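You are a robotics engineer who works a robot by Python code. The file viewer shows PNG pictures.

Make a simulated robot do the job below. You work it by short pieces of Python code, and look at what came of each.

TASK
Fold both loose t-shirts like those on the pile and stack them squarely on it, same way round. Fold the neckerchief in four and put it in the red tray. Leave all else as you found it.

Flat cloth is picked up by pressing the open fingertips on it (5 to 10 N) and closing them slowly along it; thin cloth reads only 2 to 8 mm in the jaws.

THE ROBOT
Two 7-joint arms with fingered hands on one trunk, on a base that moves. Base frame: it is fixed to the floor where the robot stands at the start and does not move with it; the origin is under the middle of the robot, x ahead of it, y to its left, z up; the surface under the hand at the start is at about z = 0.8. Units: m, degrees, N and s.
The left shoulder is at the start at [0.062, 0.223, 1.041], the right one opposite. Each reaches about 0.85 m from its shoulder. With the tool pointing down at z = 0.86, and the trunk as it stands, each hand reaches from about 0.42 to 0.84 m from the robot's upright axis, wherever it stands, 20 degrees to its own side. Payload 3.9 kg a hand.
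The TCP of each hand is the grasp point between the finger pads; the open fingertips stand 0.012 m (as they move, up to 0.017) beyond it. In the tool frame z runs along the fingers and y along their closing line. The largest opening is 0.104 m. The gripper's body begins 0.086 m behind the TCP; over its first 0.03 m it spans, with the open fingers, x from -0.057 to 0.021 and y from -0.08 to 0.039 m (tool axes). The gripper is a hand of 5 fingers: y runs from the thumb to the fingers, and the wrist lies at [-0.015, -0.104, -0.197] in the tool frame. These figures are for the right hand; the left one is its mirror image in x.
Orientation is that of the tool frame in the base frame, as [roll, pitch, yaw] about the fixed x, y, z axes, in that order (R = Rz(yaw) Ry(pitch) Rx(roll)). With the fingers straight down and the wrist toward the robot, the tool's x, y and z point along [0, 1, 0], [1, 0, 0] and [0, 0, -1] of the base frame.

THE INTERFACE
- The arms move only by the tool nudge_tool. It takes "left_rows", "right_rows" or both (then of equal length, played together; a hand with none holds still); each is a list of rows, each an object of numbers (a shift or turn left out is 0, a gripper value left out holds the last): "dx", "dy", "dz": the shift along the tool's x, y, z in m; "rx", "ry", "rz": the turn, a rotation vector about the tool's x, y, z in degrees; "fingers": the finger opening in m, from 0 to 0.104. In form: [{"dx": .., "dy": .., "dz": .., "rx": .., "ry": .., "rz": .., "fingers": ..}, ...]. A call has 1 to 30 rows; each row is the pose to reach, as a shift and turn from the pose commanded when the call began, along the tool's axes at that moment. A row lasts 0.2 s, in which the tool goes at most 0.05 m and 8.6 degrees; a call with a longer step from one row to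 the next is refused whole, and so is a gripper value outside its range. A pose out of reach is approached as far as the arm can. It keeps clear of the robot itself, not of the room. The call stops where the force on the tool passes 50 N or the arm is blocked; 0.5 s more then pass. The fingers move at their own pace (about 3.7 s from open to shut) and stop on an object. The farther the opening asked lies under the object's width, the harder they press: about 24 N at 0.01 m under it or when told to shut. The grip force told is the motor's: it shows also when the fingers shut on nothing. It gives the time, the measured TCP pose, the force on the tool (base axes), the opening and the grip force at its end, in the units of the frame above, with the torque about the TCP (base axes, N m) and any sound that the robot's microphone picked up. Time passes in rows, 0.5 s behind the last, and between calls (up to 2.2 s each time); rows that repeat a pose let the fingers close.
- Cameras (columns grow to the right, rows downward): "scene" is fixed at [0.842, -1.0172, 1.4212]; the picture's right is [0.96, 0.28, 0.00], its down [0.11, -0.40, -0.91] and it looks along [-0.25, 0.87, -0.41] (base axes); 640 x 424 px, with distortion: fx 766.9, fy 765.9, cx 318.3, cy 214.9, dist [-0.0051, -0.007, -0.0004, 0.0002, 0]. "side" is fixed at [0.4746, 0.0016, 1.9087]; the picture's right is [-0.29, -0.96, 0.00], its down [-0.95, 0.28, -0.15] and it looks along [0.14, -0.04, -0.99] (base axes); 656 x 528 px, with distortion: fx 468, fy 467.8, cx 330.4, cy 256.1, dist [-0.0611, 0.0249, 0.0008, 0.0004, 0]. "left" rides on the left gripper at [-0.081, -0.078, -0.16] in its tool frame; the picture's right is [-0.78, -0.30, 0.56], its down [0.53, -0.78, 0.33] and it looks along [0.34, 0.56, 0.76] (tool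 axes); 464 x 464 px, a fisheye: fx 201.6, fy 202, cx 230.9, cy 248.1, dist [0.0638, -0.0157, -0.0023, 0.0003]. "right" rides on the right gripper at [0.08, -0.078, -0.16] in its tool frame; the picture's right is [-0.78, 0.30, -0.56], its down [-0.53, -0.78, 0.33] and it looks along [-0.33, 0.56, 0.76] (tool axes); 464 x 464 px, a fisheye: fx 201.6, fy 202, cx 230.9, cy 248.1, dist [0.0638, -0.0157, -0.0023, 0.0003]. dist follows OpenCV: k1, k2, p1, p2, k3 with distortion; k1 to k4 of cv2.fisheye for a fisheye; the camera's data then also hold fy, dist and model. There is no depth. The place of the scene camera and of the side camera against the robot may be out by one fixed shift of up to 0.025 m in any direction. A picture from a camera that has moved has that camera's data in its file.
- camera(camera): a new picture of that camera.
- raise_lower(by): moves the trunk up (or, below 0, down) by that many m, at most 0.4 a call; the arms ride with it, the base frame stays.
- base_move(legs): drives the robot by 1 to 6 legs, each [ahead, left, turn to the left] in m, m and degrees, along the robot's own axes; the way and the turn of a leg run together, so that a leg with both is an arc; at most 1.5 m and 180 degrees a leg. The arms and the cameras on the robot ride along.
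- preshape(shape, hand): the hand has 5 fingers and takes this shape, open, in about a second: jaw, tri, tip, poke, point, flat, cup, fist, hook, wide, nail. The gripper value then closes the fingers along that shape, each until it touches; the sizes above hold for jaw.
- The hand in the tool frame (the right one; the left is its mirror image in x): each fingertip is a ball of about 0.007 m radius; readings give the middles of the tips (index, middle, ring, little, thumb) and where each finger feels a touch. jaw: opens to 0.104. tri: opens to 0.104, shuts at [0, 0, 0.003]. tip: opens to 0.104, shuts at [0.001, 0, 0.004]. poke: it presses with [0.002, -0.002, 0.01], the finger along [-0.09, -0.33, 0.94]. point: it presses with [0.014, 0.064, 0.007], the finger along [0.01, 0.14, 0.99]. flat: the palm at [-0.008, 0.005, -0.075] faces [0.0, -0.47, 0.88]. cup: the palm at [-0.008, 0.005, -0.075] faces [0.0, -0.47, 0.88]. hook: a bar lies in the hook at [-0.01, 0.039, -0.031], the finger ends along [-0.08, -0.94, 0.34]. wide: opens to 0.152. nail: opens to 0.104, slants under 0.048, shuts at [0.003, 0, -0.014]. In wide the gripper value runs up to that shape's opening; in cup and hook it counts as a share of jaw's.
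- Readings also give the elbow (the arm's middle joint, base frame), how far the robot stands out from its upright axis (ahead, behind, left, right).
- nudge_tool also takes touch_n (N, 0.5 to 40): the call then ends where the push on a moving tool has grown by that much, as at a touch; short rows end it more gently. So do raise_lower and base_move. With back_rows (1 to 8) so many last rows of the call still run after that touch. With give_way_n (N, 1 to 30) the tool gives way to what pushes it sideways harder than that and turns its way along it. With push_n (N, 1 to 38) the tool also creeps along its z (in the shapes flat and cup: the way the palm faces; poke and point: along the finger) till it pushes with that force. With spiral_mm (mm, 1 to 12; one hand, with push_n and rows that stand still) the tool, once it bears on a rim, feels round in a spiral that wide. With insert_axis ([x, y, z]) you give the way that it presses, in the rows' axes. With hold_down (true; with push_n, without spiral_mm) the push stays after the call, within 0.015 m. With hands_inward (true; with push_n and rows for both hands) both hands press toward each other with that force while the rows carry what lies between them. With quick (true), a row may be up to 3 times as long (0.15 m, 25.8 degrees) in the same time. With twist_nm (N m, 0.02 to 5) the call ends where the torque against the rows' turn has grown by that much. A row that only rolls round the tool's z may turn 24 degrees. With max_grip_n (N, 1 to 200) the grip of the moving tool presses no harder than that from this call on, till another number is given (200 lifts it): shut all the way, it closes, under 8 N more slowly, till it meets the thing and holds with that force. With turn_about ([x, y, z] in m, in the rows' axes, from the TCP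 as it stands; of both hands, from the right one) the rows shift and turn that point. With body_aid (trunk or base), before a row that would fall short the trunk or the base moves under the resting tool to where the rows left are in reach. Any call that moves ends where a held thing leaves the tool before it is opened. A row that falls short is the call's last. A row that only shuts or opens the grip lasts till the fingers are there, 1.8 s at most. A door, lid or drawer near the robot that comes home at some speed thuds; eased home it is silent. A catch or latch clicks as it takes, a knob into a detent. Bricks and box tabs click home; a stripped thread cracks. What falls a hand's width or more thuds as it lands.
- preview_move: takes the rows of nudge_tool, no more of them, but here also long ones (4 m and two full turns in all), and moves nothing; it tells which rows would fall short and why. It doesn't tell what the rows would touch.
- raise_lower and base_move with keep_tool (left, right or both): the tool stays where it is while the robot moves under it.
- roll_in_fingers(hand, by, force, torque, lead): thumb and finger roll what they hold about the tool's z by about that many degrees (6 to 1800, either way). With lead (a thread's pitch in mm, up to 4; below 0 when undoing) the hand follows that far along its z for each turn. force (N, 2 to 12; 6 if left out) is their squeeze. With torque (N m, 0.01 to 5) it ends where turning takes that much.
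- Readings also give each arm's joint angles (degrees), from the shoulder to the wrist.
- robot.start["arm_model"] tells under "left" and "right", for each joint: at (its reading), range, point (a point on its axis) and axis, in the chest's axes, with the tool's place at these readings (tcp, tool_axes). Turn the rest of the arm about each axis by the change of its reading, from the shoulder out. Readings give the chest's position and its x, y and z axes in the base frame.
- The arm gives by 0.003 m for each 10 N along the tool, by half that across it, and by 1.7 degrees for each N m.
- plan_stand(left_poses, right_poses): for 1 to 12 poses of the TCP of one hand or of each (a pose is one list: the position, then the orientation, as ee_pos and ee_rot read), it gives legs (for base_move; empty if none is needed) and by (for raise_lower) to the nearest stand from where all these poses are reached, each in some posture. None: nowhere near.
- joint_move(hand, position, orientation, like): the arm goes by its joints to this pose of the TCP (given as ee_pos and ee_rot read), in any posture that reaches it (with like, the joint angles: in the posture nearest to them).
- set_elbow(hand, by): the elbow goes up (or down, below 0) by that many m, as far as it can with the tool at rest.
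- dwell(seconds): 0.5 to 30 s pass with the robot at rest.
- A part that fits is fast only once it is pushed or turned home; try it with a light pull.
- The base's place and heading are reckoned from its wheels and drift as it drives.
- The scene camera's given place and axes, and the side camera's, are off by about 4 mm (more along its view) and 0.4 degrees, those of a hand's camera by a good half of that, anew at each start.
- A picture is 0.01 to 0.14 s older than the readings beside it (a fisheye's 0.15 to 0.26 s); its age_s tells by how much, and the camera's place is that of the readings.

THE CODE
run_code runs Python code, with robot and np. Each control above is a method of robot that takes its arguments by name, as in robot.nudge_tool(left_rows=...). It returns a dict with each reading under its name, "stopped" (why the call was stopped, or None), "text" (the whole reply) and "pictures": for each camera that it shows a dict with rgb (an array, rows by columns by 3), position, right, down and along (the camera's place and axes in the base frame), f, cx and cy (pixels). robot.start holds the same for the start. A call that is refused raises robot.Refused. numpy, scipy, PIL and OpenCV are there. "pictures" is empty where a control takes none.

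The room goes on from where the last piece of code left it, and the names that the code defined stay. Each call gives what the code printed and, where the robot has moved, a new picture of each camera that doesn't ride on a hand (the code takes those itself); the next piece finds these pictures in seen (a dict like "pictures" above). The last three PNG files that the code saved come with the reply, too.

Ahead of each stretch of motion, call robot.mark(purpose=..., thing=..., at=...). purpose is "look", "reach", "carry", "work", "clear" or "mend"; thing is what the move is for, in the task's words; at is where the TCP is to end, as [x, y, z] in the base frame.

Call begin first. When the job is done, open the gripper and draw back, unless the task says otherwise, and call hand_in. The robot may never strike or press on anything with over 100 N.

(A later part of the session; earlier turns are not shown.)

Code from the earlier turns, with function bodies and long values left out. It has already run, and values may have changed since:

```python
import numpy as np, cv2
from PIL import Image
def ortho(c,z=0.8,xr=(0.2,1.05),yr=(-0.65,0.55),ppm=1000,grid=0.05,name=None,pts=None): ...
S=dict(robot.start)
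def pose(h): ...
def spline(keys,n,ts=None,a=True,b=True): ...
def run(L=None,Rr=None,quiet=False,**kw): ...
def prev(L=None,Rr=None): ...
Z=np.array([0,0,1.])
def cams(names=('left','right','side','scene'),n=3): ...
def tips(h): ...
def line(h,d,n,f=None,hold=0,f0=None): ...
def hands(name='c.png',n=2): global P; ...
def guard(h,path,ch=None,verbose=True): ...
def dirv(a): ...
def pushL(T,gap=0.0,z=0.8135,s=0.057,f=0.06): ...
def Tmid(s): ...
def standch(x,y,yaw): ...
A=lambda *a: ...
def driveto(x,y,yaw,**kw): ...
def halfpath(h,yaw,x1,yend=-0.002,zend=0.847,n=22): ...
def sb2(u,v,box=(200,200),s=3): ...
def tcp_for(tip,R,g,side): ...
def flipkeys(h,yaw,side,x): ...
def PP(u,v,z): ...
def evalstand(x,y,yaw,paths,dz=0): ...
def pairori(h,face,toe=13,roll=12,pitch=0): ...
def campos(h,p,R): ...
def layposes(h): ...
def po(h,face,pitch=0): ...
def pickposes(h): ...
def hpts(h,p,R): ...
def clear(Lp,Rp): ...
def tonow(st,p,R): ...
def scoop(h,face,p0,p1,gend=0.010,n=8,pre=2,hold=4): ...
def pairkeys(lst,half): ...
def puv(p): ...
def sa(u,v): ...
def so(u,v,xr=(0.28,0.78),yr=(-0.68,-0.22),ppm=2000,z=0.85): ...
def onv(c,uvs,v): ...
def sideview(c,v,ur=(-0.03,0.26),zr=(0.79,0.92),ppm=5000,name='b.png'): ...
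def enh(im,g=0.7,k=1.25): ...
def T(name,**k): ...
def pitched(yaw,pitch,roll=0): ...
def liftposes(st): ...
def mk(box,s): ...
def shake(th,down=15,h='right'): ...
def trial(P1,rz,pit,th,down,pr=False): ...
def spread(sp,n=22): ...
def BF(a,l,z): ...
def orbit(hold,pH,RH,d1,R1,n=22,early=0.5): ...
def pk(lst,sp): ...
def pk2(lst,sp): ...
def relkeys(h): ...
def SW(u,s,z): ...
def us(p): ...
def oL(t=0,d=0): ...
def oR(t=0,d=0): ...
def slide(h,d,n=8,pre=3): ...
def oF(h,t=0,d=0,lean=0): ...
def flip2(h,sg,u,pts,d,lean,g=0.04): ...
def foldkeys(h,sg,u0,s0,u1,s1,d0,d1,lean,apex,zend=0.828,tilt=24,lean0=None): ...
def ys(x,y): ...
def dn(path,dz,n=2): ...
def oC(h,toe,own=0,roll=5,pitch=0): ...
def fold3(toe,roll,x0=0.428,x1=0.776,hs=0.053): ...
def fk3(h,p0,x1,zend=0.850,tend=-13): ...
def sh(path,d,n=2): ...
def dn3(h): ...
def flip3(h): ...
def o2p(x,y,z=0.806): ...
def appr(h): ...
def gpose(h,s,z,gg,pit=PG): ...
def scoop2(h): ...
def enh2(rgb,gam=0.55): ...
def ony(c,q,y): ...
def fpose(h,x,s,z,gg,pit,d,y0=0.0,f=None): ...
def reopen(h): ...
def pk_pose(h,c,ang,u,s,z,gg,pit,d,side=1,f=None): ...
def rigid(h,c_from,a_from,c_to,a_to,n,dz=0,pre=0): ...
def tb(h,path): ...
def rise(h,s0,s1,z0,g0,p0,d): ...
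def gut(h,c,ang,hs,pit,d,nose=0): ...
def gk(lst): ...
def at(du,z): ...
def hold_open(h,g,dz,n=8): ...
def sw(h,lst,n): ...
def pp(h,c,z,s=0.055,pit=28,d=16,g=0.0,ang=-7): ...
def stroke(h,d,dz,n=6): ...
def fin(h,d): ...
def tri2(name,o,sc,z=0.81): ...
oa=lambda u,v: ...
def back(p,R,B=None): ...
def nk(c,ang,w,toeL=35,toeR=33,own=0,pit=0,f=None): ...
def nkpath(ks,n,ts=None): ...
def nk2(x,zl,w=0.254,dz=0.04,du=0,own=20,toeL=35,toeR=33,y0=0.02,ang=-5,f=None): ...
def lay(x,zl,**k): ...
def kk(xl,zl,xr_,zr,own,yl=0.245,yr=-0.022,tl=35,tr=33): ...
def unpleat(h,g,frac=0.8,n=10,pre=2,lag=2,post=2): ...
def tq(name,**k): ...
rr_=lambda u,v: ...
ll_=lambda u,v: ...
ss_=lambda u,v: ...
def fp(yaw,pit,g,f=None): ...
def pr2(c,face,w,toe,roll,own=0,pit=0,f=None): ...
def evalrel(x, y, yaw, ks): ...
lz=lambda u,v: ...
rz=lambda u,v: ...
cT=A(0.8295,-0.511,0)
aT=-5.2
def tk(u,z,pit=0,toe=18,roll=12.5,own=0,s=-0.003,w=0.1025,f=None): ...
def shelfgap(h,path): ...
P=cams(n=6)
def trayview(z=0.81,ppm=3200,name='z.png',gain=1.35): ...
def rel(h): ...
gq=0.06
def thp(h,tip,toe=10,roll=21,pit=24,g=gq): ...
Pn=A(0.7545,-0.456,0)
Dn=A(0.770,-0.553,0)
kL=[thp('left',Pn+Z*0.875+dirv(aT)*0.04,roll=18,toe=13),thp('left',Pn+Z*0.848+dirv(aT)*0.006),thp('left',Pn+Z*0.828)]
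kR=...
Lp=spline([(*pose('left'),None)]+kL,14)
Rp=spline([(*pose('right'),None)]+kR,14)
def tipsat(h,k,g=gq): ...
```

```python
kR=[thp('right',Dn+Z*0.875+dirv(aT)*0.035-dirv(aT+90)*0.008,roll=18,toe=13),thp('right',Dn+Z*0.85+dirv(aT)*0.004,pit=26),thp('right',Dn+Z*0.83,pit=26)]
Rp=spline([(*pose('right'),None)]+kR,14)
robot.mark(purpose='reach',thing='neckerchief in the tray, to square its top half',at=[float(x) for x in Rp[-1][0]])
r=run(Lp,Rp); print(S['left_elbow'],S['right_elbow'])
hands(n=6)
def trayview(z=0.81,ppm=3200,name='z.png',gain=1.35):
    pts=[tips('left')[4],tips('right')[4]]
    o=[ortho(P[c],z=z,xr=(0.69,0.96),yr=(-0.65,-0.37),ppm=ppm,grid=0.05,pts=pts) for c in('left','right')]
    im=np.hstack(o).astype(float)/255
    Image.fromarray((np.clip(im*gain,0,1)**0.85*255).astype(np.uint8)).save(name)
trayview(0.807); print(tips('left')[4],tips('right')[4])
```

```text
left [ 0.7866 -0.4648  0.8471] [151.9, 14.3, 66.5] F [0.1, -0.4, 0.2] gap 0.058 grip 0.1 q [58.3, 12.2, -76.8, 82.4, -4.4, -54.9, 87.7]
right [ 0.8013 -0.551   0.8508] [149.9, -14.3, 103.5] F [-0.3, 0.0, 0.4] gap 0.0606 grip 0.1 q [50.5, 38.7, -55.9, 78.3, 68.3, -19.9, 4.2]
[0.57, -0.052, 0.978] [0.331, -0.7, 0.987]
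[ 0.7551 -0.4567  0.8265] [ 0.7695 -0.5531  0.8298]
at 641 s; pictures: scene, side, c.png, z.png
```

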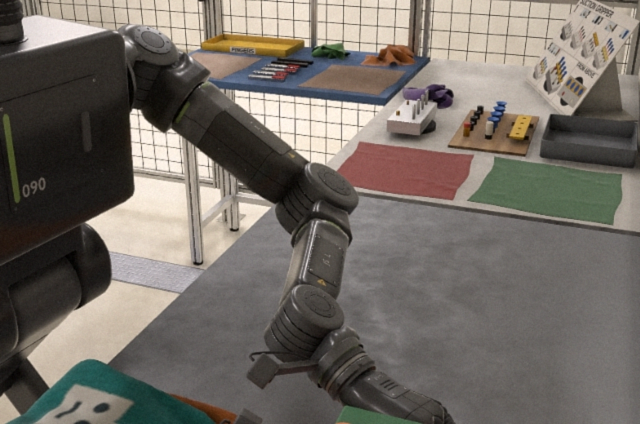

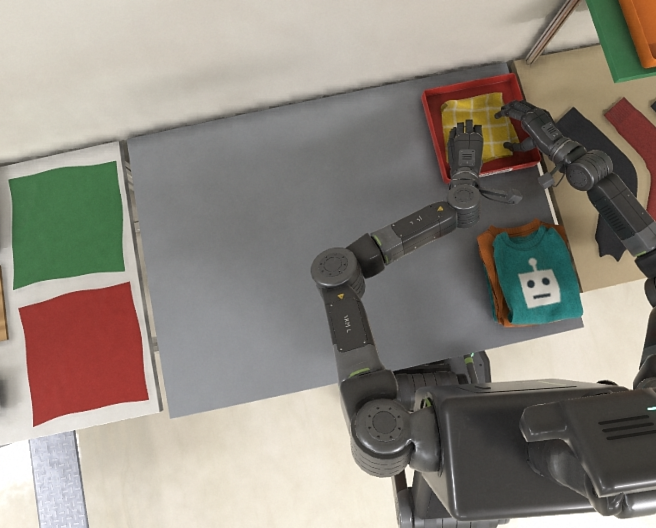

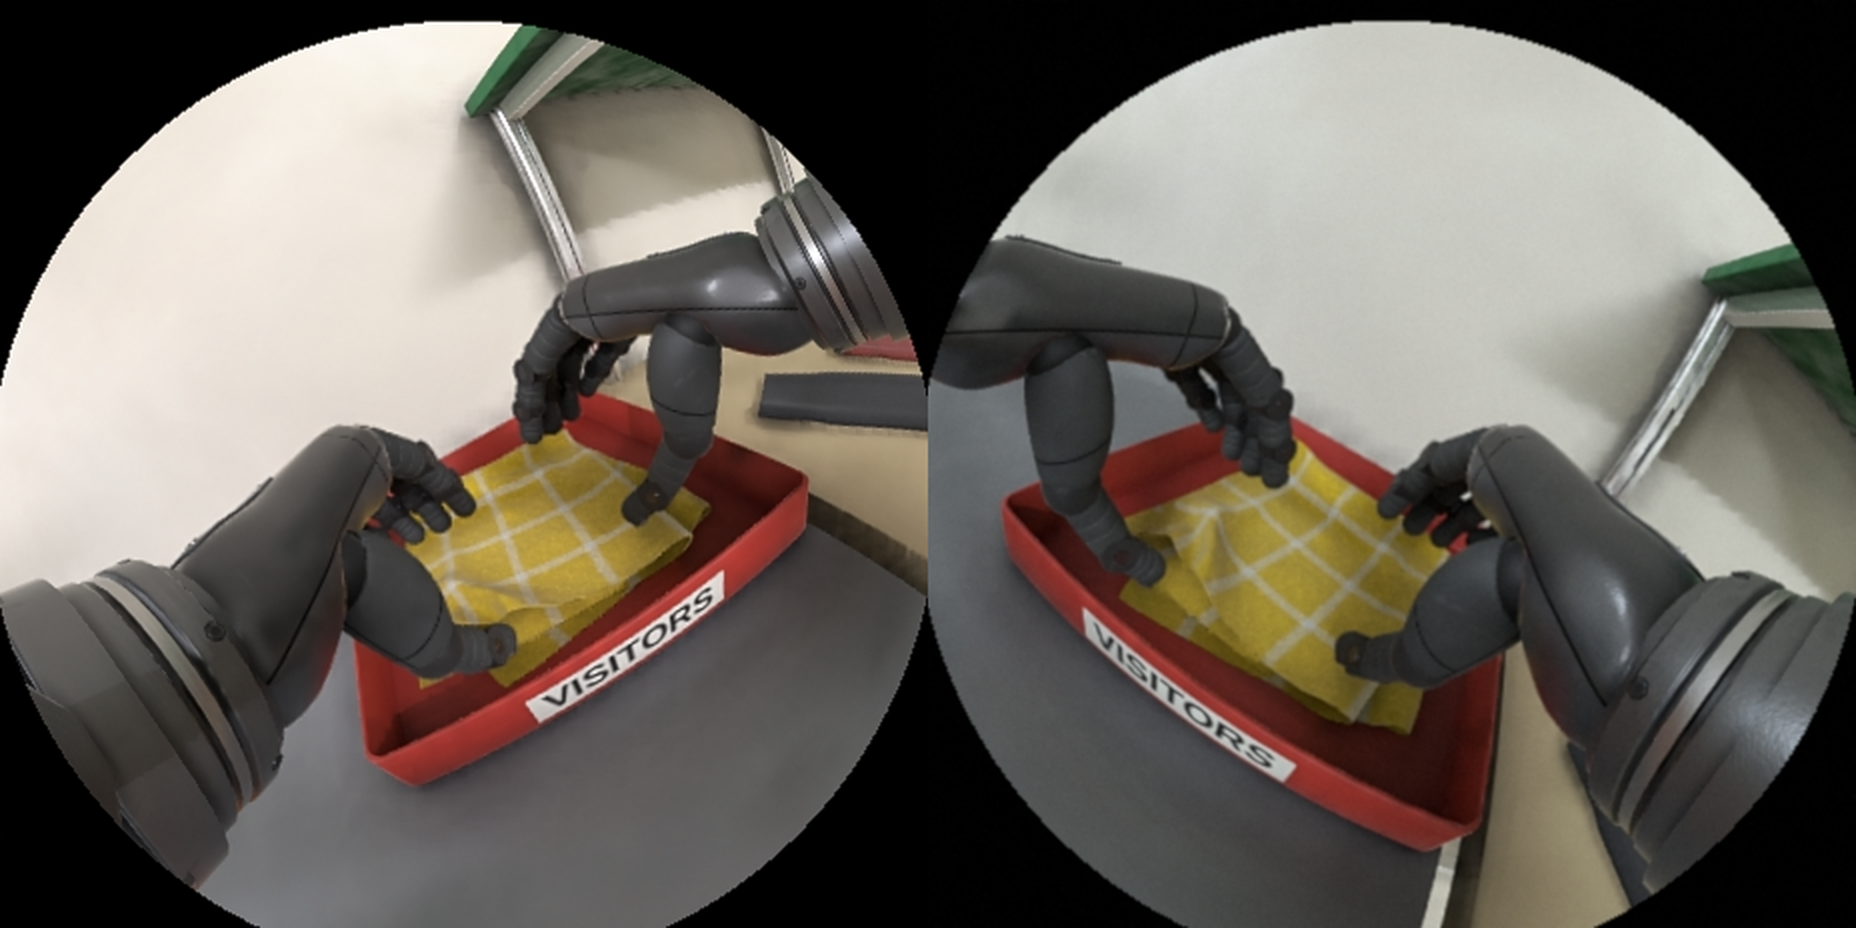

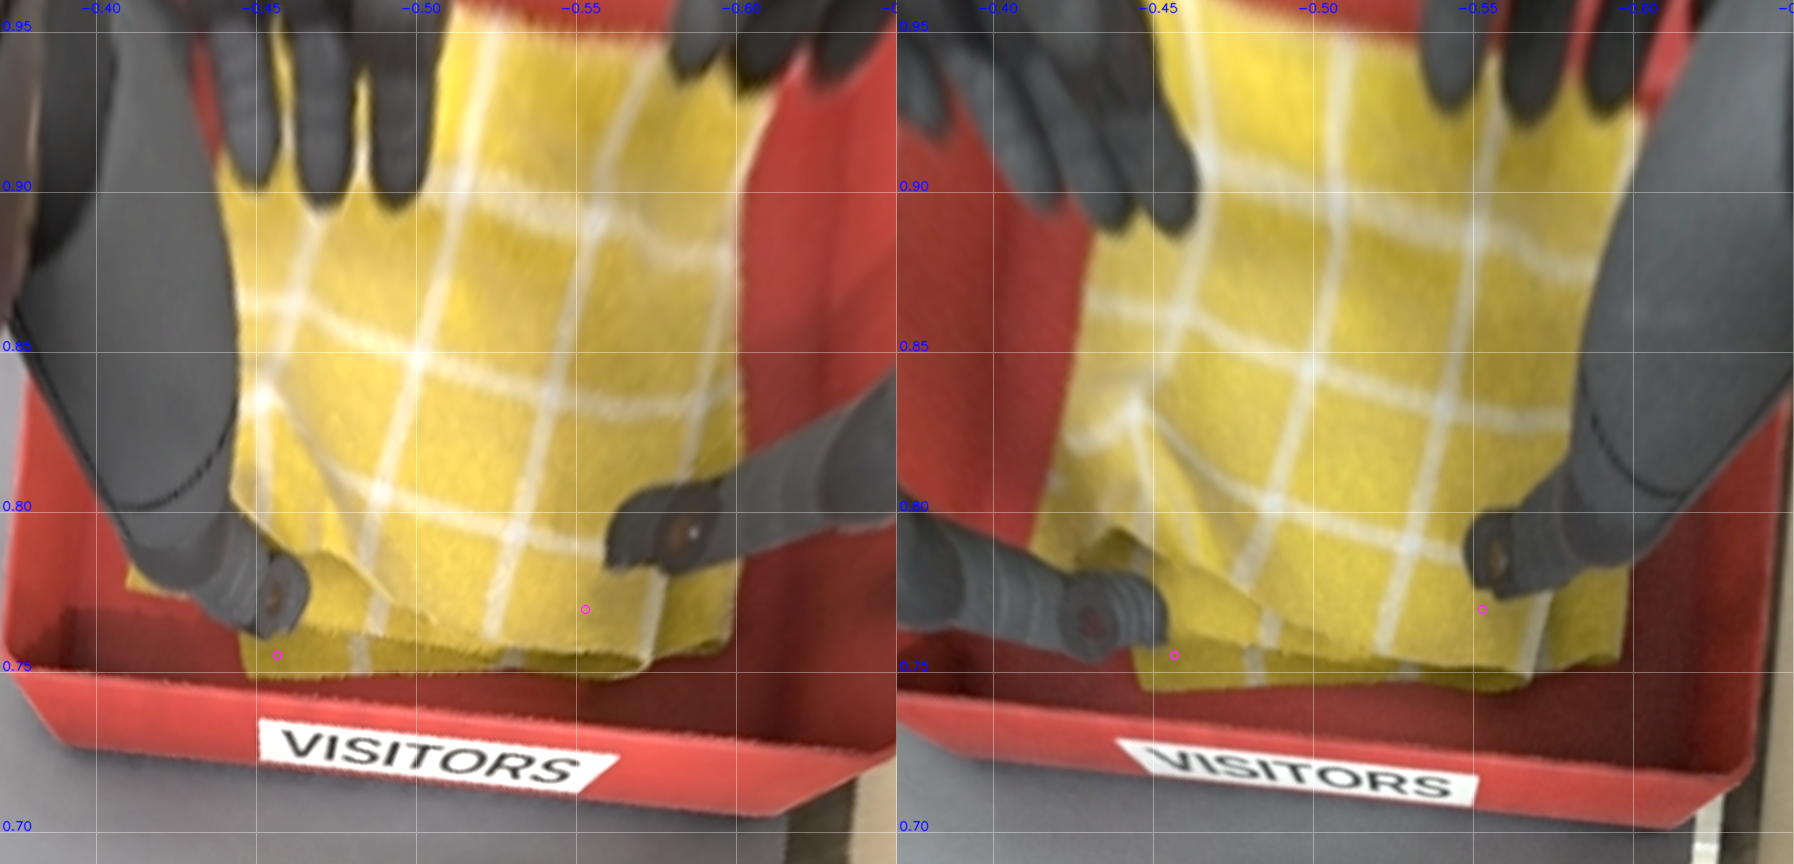

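```python
hands(n=6); trayview(0.807)
print(tips('left')[4],tips('right')[4])
```

```text
[ 0.7551 -0.4567  0.8265] [ 0.7695 -0.5531  0.8298]
at 641 s; pictures: c.png, z.png
```

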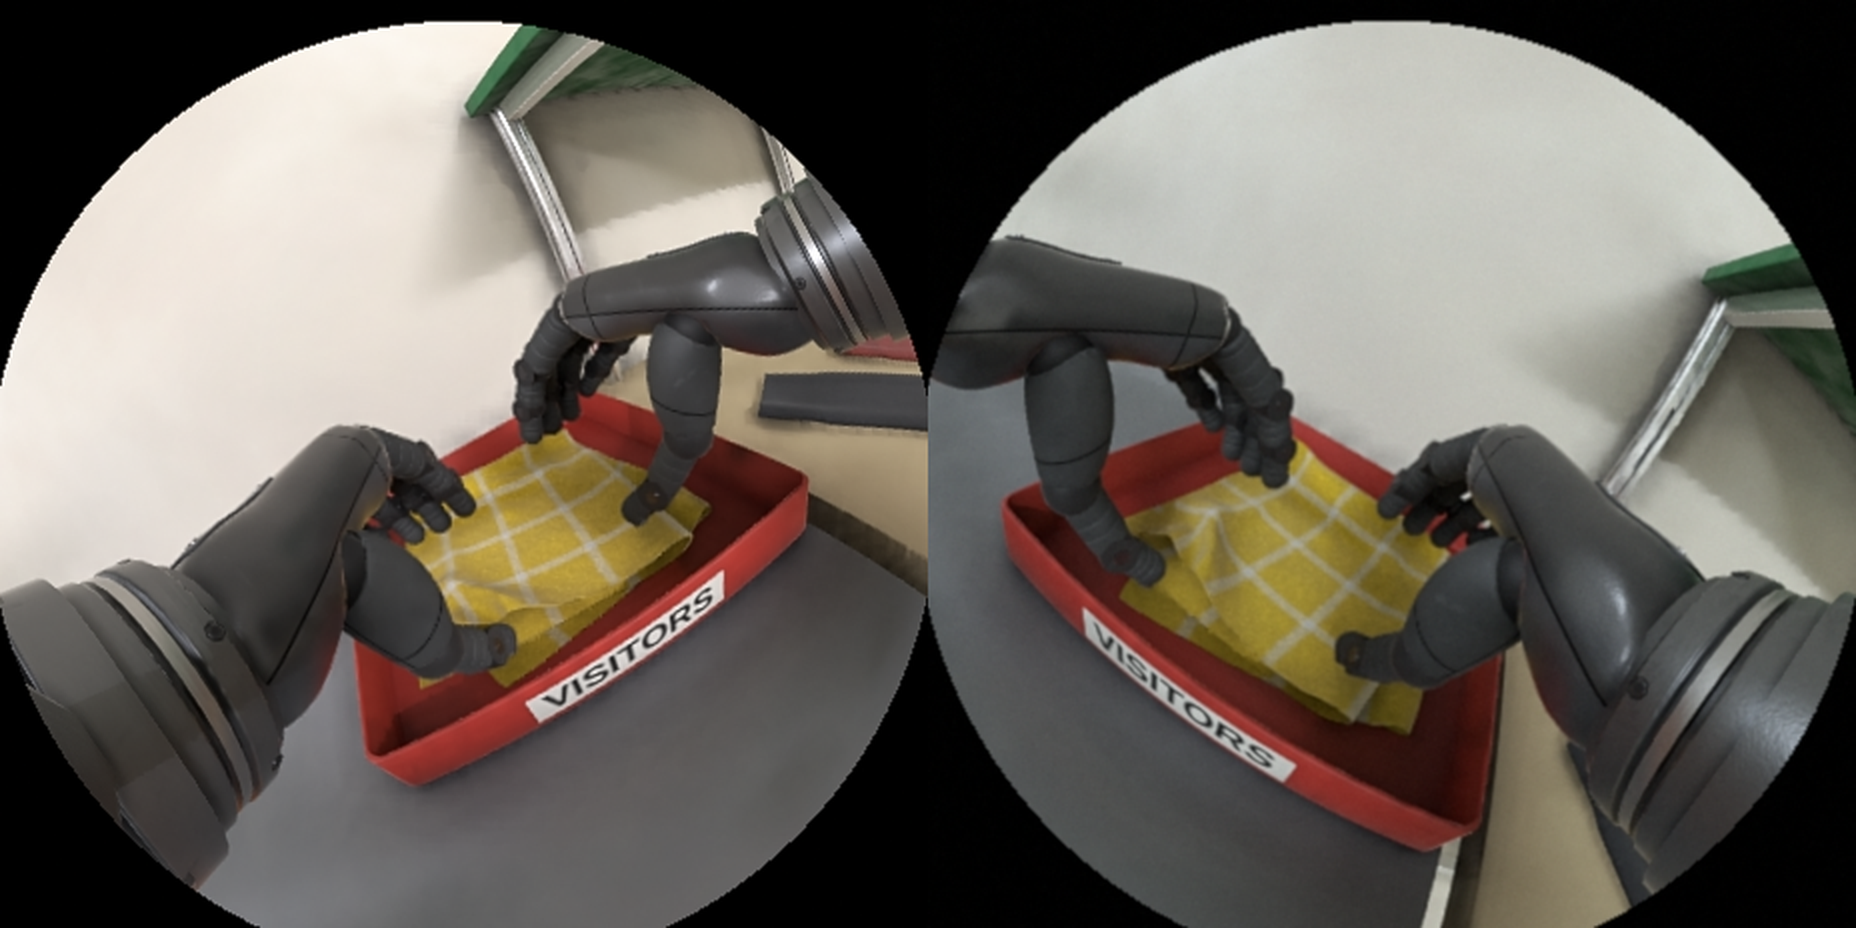

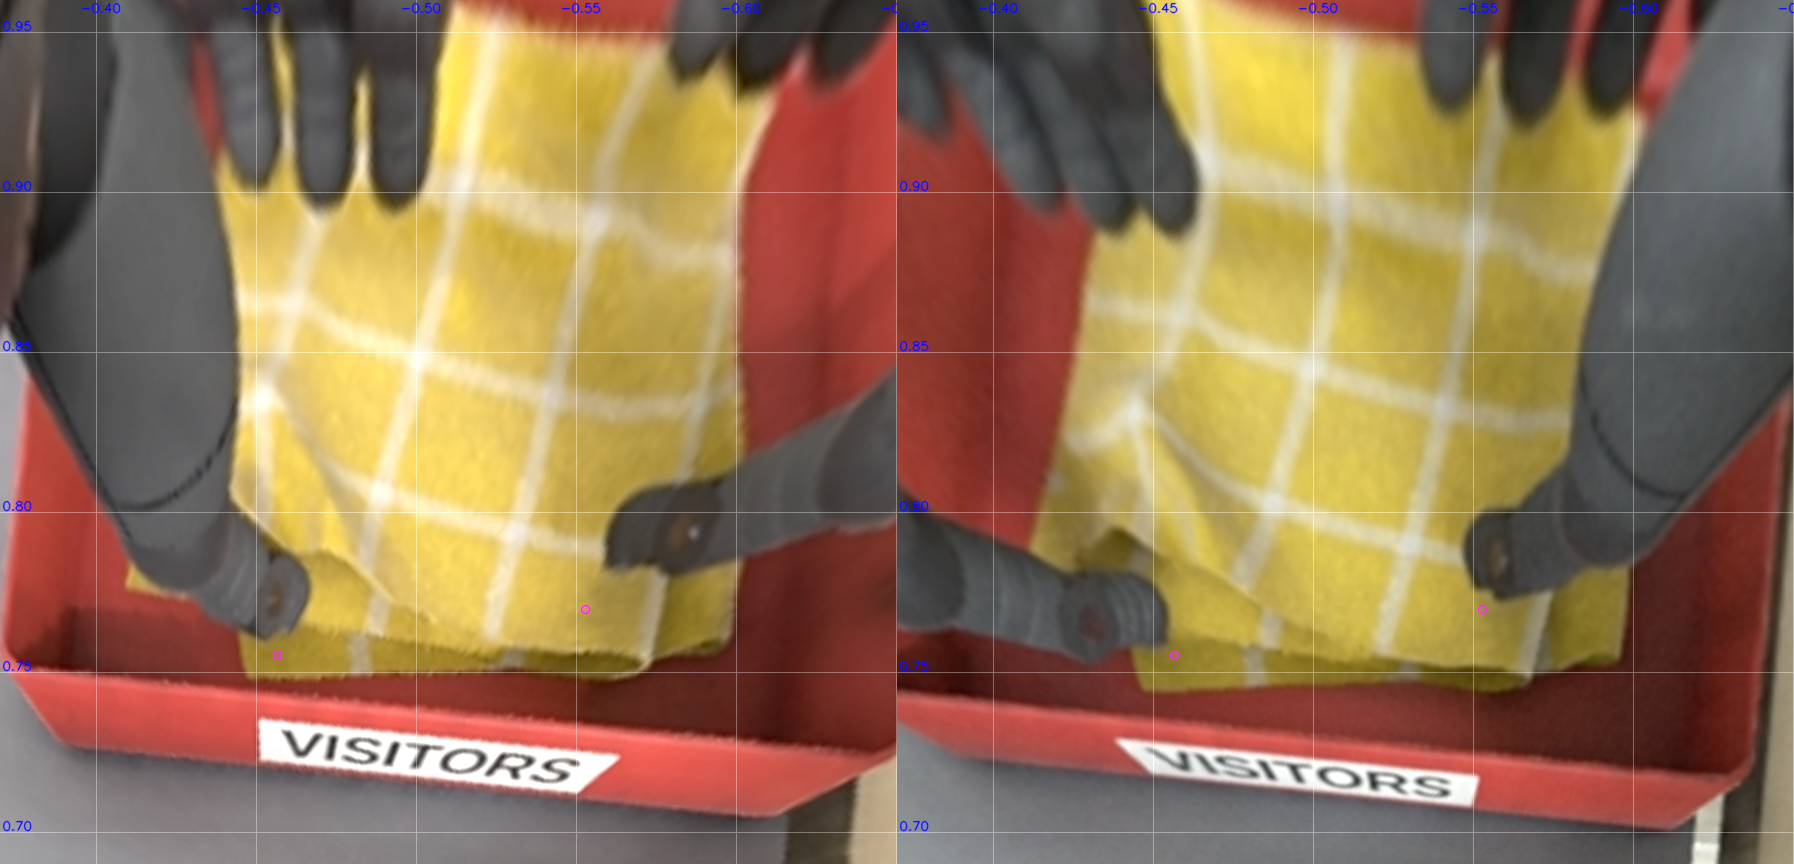

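```python
print(S['left_force'],S['right_force'])
F0L=np.array(S['left_force'],float);F0R=np.array(S['right_force'],float)
robot.mark(purpose='work',thing='neckerchief',at=list(map(float,pose('left')[0]+[0,0,-0.016])))
Lp=line('left',[0,0,-0.0155],5,hold=2); Rp=line('right',[0,0,-0.011],5,hold=2)
print(clear(Lp,Rp))
r=run(Lp,Rp,touch_n=4)
print(r['text'])
print(tips('left')[4],tips('right')[4])
hands(n=6); trayview(0.807)
```

```text
[0.1, -0.4, 0.2] [-0.3, 0.0, 0.4]
[0.03 0.03 0.03 0.03 0.03 0.03 0.03]
STOPPED stopped in row 7 (left hand): the force on the tool changed by as much as was asked; the commanded pose now lies on the row's line, as far along as the tool got
left [ 0.7864 -0.4648  0.8343] [152.0, 14.3, 66.5] F [0.4, -0.3, 2.7] gap 0.0616 grip 0.1 q [57.9, 12.0, -77.9, 81.0, -5.6, -53.8, 89.4]
right [ 0.8012 -0.5504  0.8402] [149.8, -14.3, 103.5] F [-0.2, 0.2, 0.2] gap 0.0606 grip 0.1 q [50.1, 38.2, -56.5, 77.1, 69.8, -18.6, 2.3]
t: 642.9
left_ee_pos: [0.7864, -0.4648, 0.8343]
left_ee_rot: [152.0, 14.3, 66.5]
left_force: [0.4, -0.3, 2.7]
left_mean force: [-0.2, 0.18, 3.32]
left_moment: [0.1, 0.08, 0.05]
left_finger_gap: 0.0616
left_grip_force: 0.1
left_shape: jaw
left_fingertips: [[-0.006, 0.0369, 0.0045], [0.011, 0.0371, 0.0041], [0.0275, 0.0381, 0.0004], [0.0432, 0.0386, -0.012], [0.0007, -0.0382, 0.0037]]
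left_joint angles: [57.9, 12.0, -77.9, 81.0, -5.6, -53.8, 89.4]
left_elbow: [0.569, -0.053, 0.975]
right_ee_pos: [0.8012, -0.5504, 0.8402]
right_ee_rot: [149.8, -14.3, 103.5]
right_force: [-0.2, 0.2, 0.2]
right_mean force: [-0.32, 0.16, 0.15]
right_moment: [-0.03, 0.0, -0.02]
right_finger_gap: 0.0606
right_grip_force: 0.1
right_shape: jaw
right_fingertips: [[0.0063, 0.0376, 0.0043], [-0.0111, 0.0381, 0.0035], [-0.0281, 0.0369, 0.0002], [-0.0419, 0.0404, -0.0123], [0.0, -0.038, 0.003]]
right_joint angles: [50.1, 38.2, -56.5, 77.1, 69.8, -18.6, 2.3]
right_elbow: [0.331, -0.698, 0.984]
left joints allow a turn about the tool's z of: [140.0, -90.0]
right joints allow a turn about the tool's z of: [0.0, 0.0]
trunk travel left (down, up): [-0.274, 0.118]
robot x, y, heading: [0.2191, -0.2404, -14.7]
stands out: [0.7, 0.38, 0.34, 0.49]
chest position: [0.2028, -0.2385, 1.1589]
chest axes: [[0.9652, -0.2559, -0.053], [0.2563, 0.9666, 0.001], [0.051, -0.0146, 0.9986]]
stops so far: 1
stopped in row 7 (left hand): the force on the tool changed by as much as was asked; the commanded pose now lies on the row's line, as far along as the tool got
[ 0.7552 -0.4562  0.8136] [ 0.7695 -0.5525  0.8192]
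at 643 s; pictures: scene, side, c.png, z.png
```

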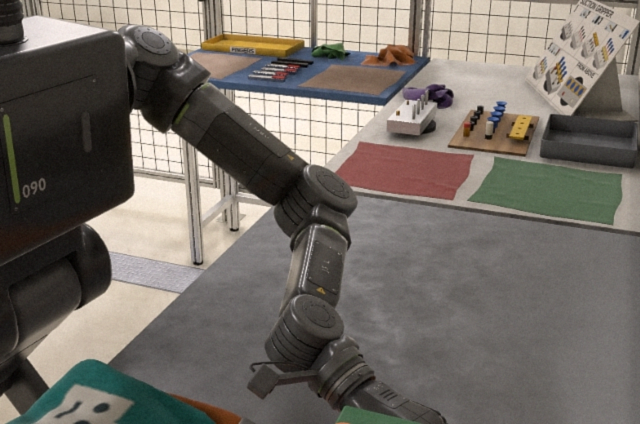

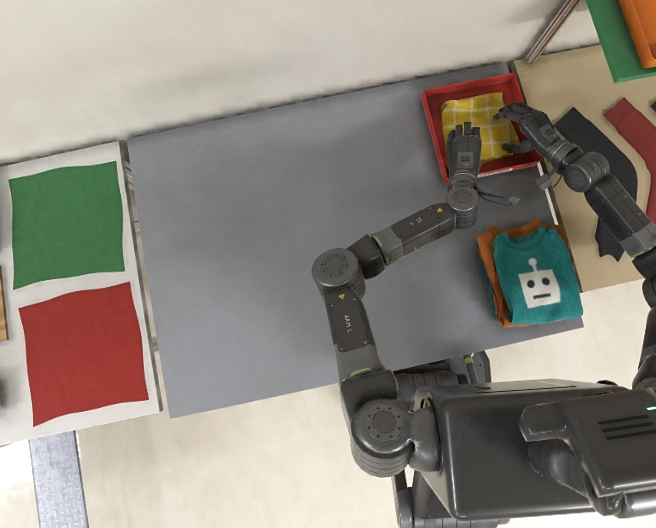

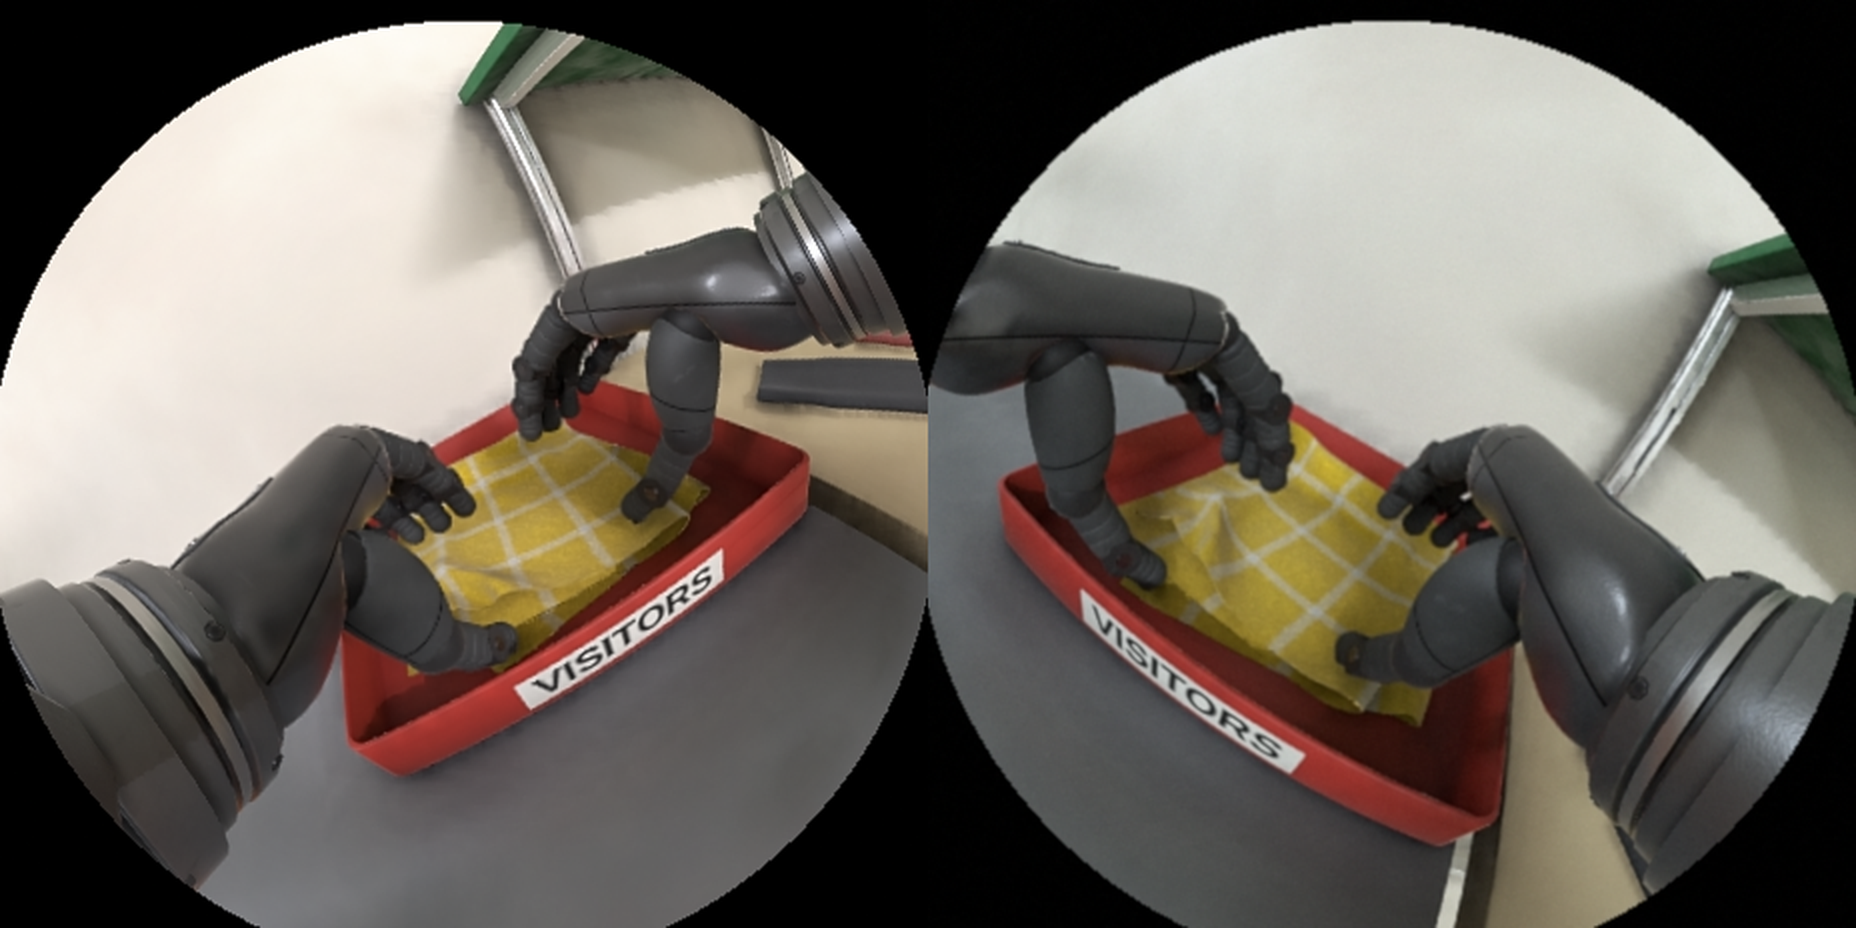

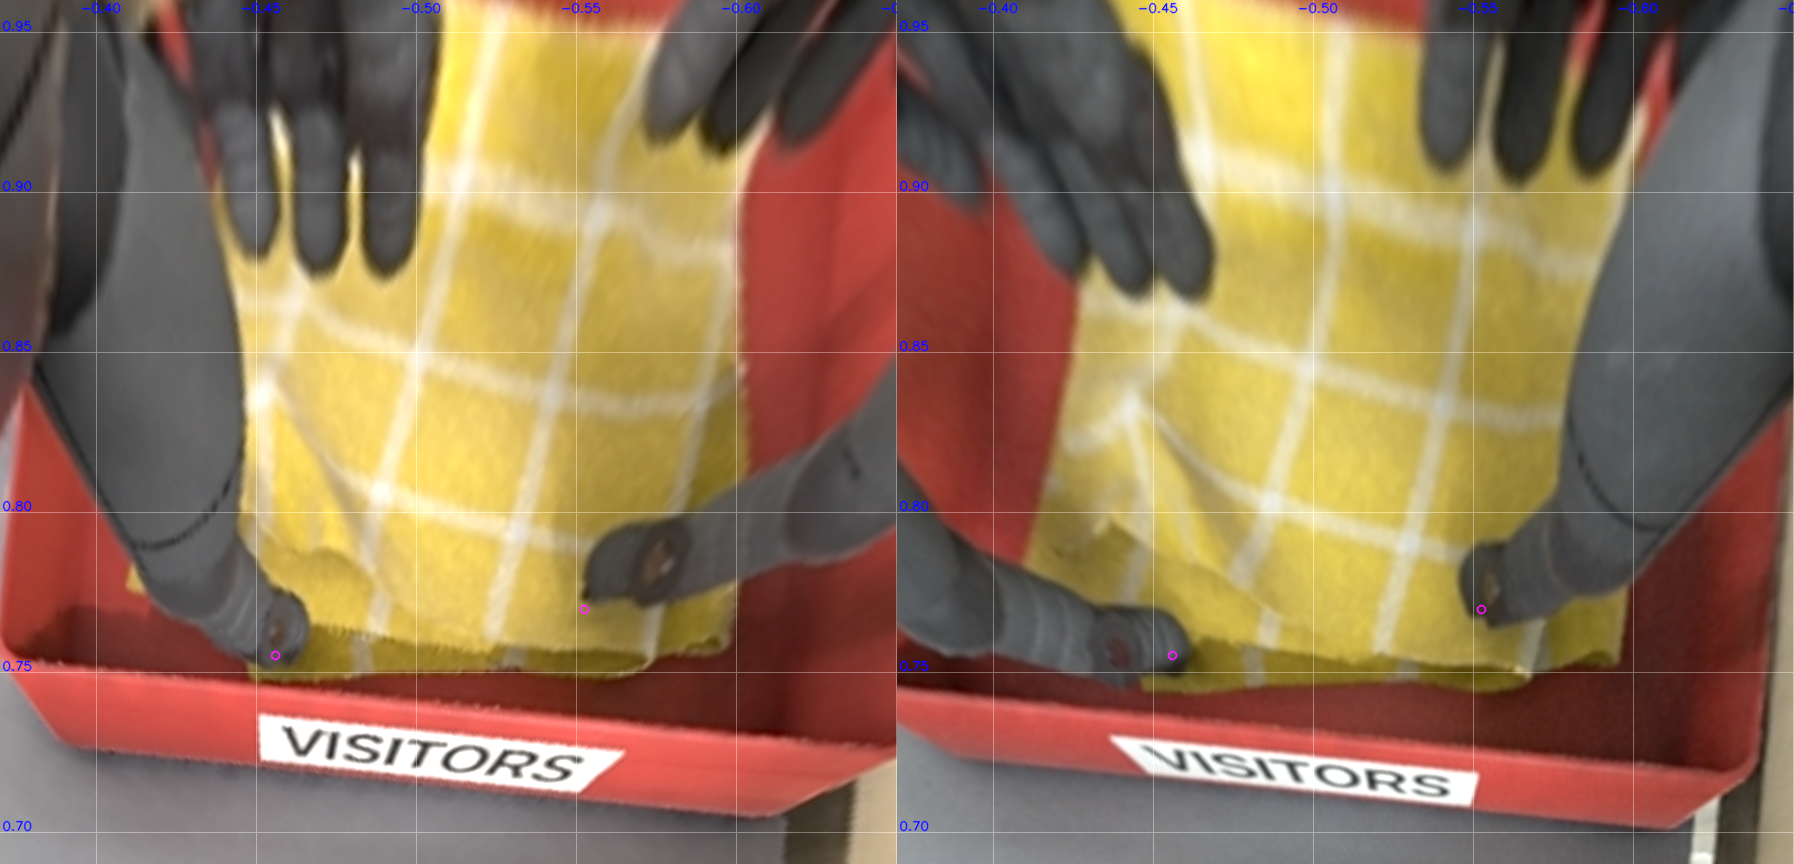

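```python
robot.mark(purpose='work',thing='neckerchief',at=list(map(float,pose('right')[0]+[0,0,-0.004])))
Rp=line('right',[0,0,-0.0037],2,hold=2)
r=run(None,Rp)
print(S.get('right_mean force'),S.get('left_mean force'))
print([l for l in r['text'].split('\n') if 'touch' in l or 'feel' in l])
print(tips('left')[4],tips('right')[4])
hands(n=6); trayview(0.807)
```

```text
left [ 0.7862 -0.4647  0.8337] [152.0, 14.3, 66.6] F [0.3, -0.4, 1.9] gap 0.0595 grip 0.1 q [57.8, 12.0, -77.9, 81.0, -5.7, -53.8, 89.4]
right [ 0.801  -0.5503  0.8364] [149.9, -14.2, 103.4] F [-0.5, 0.0, 0.3] gap 0.0606 grip 0.1 q [49.9, 38.1, -56.7, 76.7, 70.2, -18.2, 1.7]
[-0.49, 0.23, 0.19] [0.44, -0.5, 2.06]
[]
[ 0.7544 -0.4563  0.8144] [ 0.7693 -0.5524  0.8154]
at 644 s; pictures: scene, side, c.png, z.png
```

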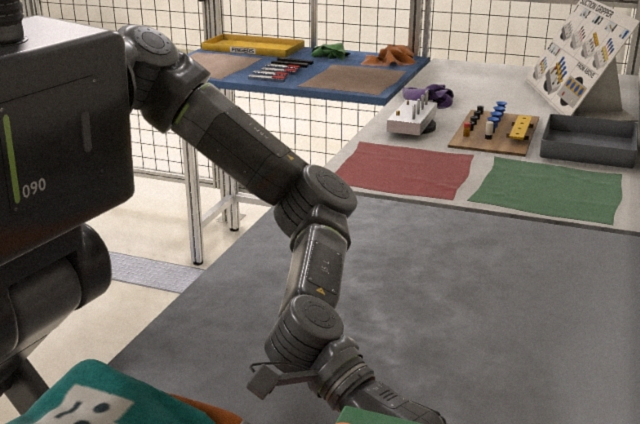

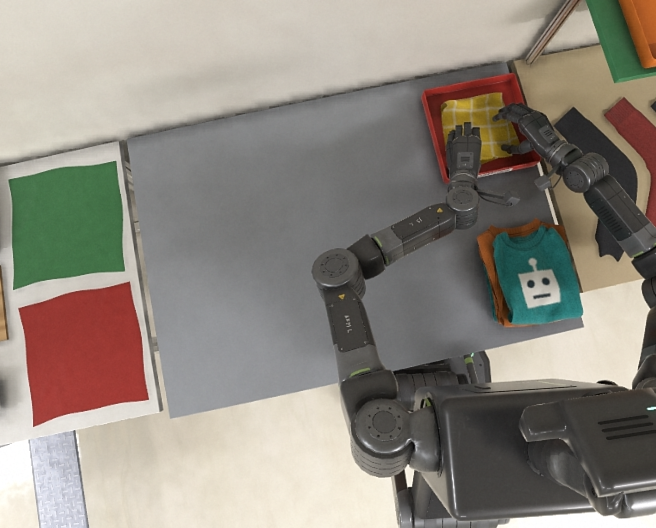

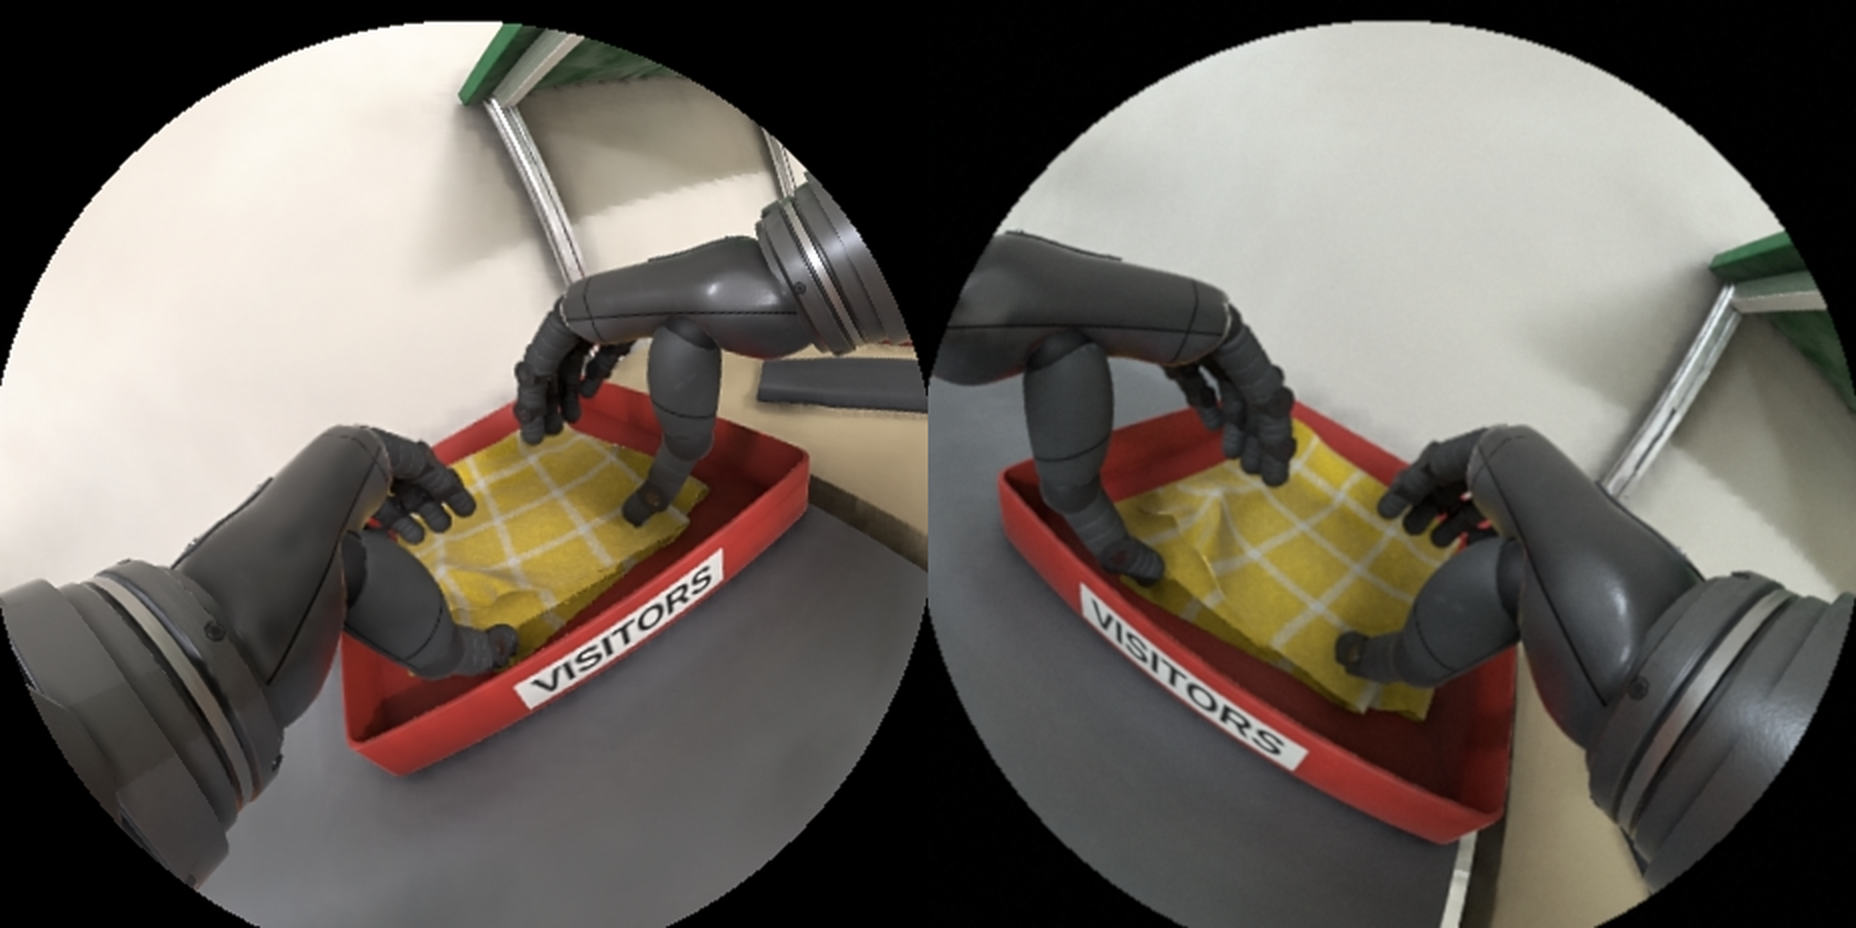

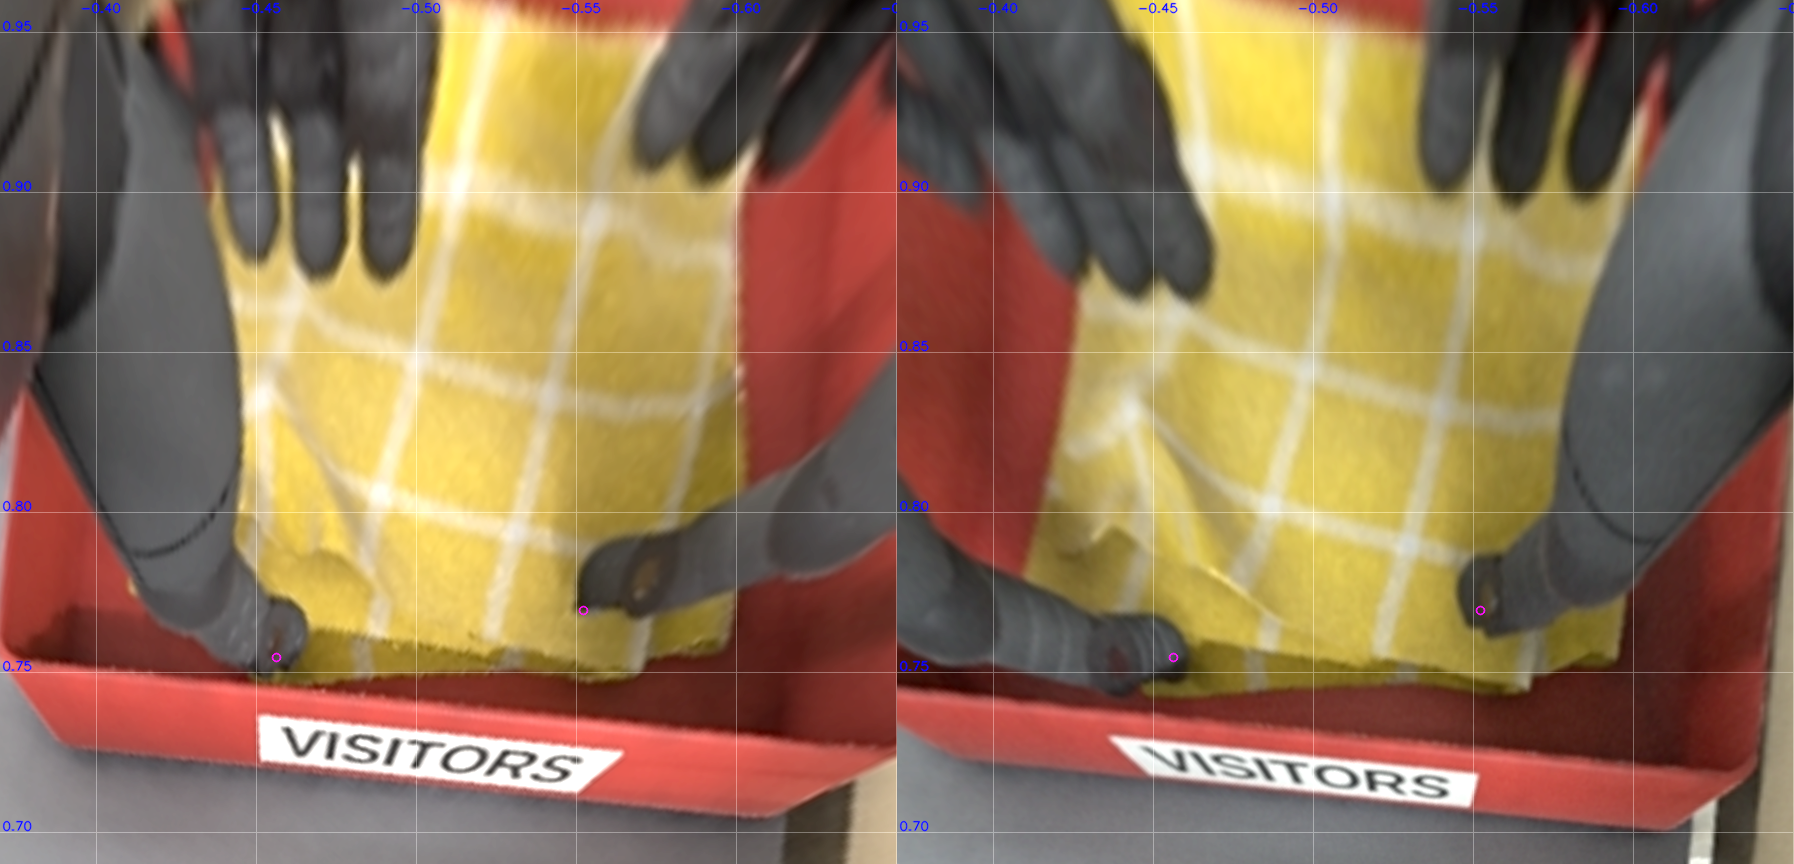

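```python
dR=-np.array([*dirv(aT+90)[:2],0.0])
print(dR)
robot.mark(purpose='work',thing='neckerchief',at=list(map(float,pose('right')[0]+dR*0.03)))
p,R=pose('right'); pl,Rl=pose('left')
Rp=[(p+[0,0,-0.001],R,None)]+[(p+[0,0,-0.0012]+dR*0.014*s,R,None) for s in (0.15,0.4,0.65,0.88,1)]
Lp=[(pl+[0,0,-0.001],Rl,None)]*len(Rp)
print(shelfgap('right',Rp))
r=run(Lp,Rp)
print(tips('left')[4],tips('right')[4])
hands(n=6); trayview(0.807)
```

```text
[-0.0906 -0.9959 -0.    ]
0.118
left [ 0.7857 -0.465   0.8335] [152.1, 14.3, 66.6] F [0.3, -0.5, 4.1] gap 0.0593 grip 0.1 q [57.8, 11.9, -77.9, 80.9, -5.7, -53.7, 89.4]
right [ 0.7993 -0.5647  0.8351] [149.9, -14.3, 103.5] F [-0.4, 0.5, 0.4] gap 0.0585 grip 0.1 q [50.5, 39.3, -57.5, 75.3, 77.6, -17.5, -4.9]
[ 0.7539 -0.4566  0.8143] [ 0.767  -0.5677  0.815 ]
at 646 s; pictures: scene, side, c.png, z.png
```

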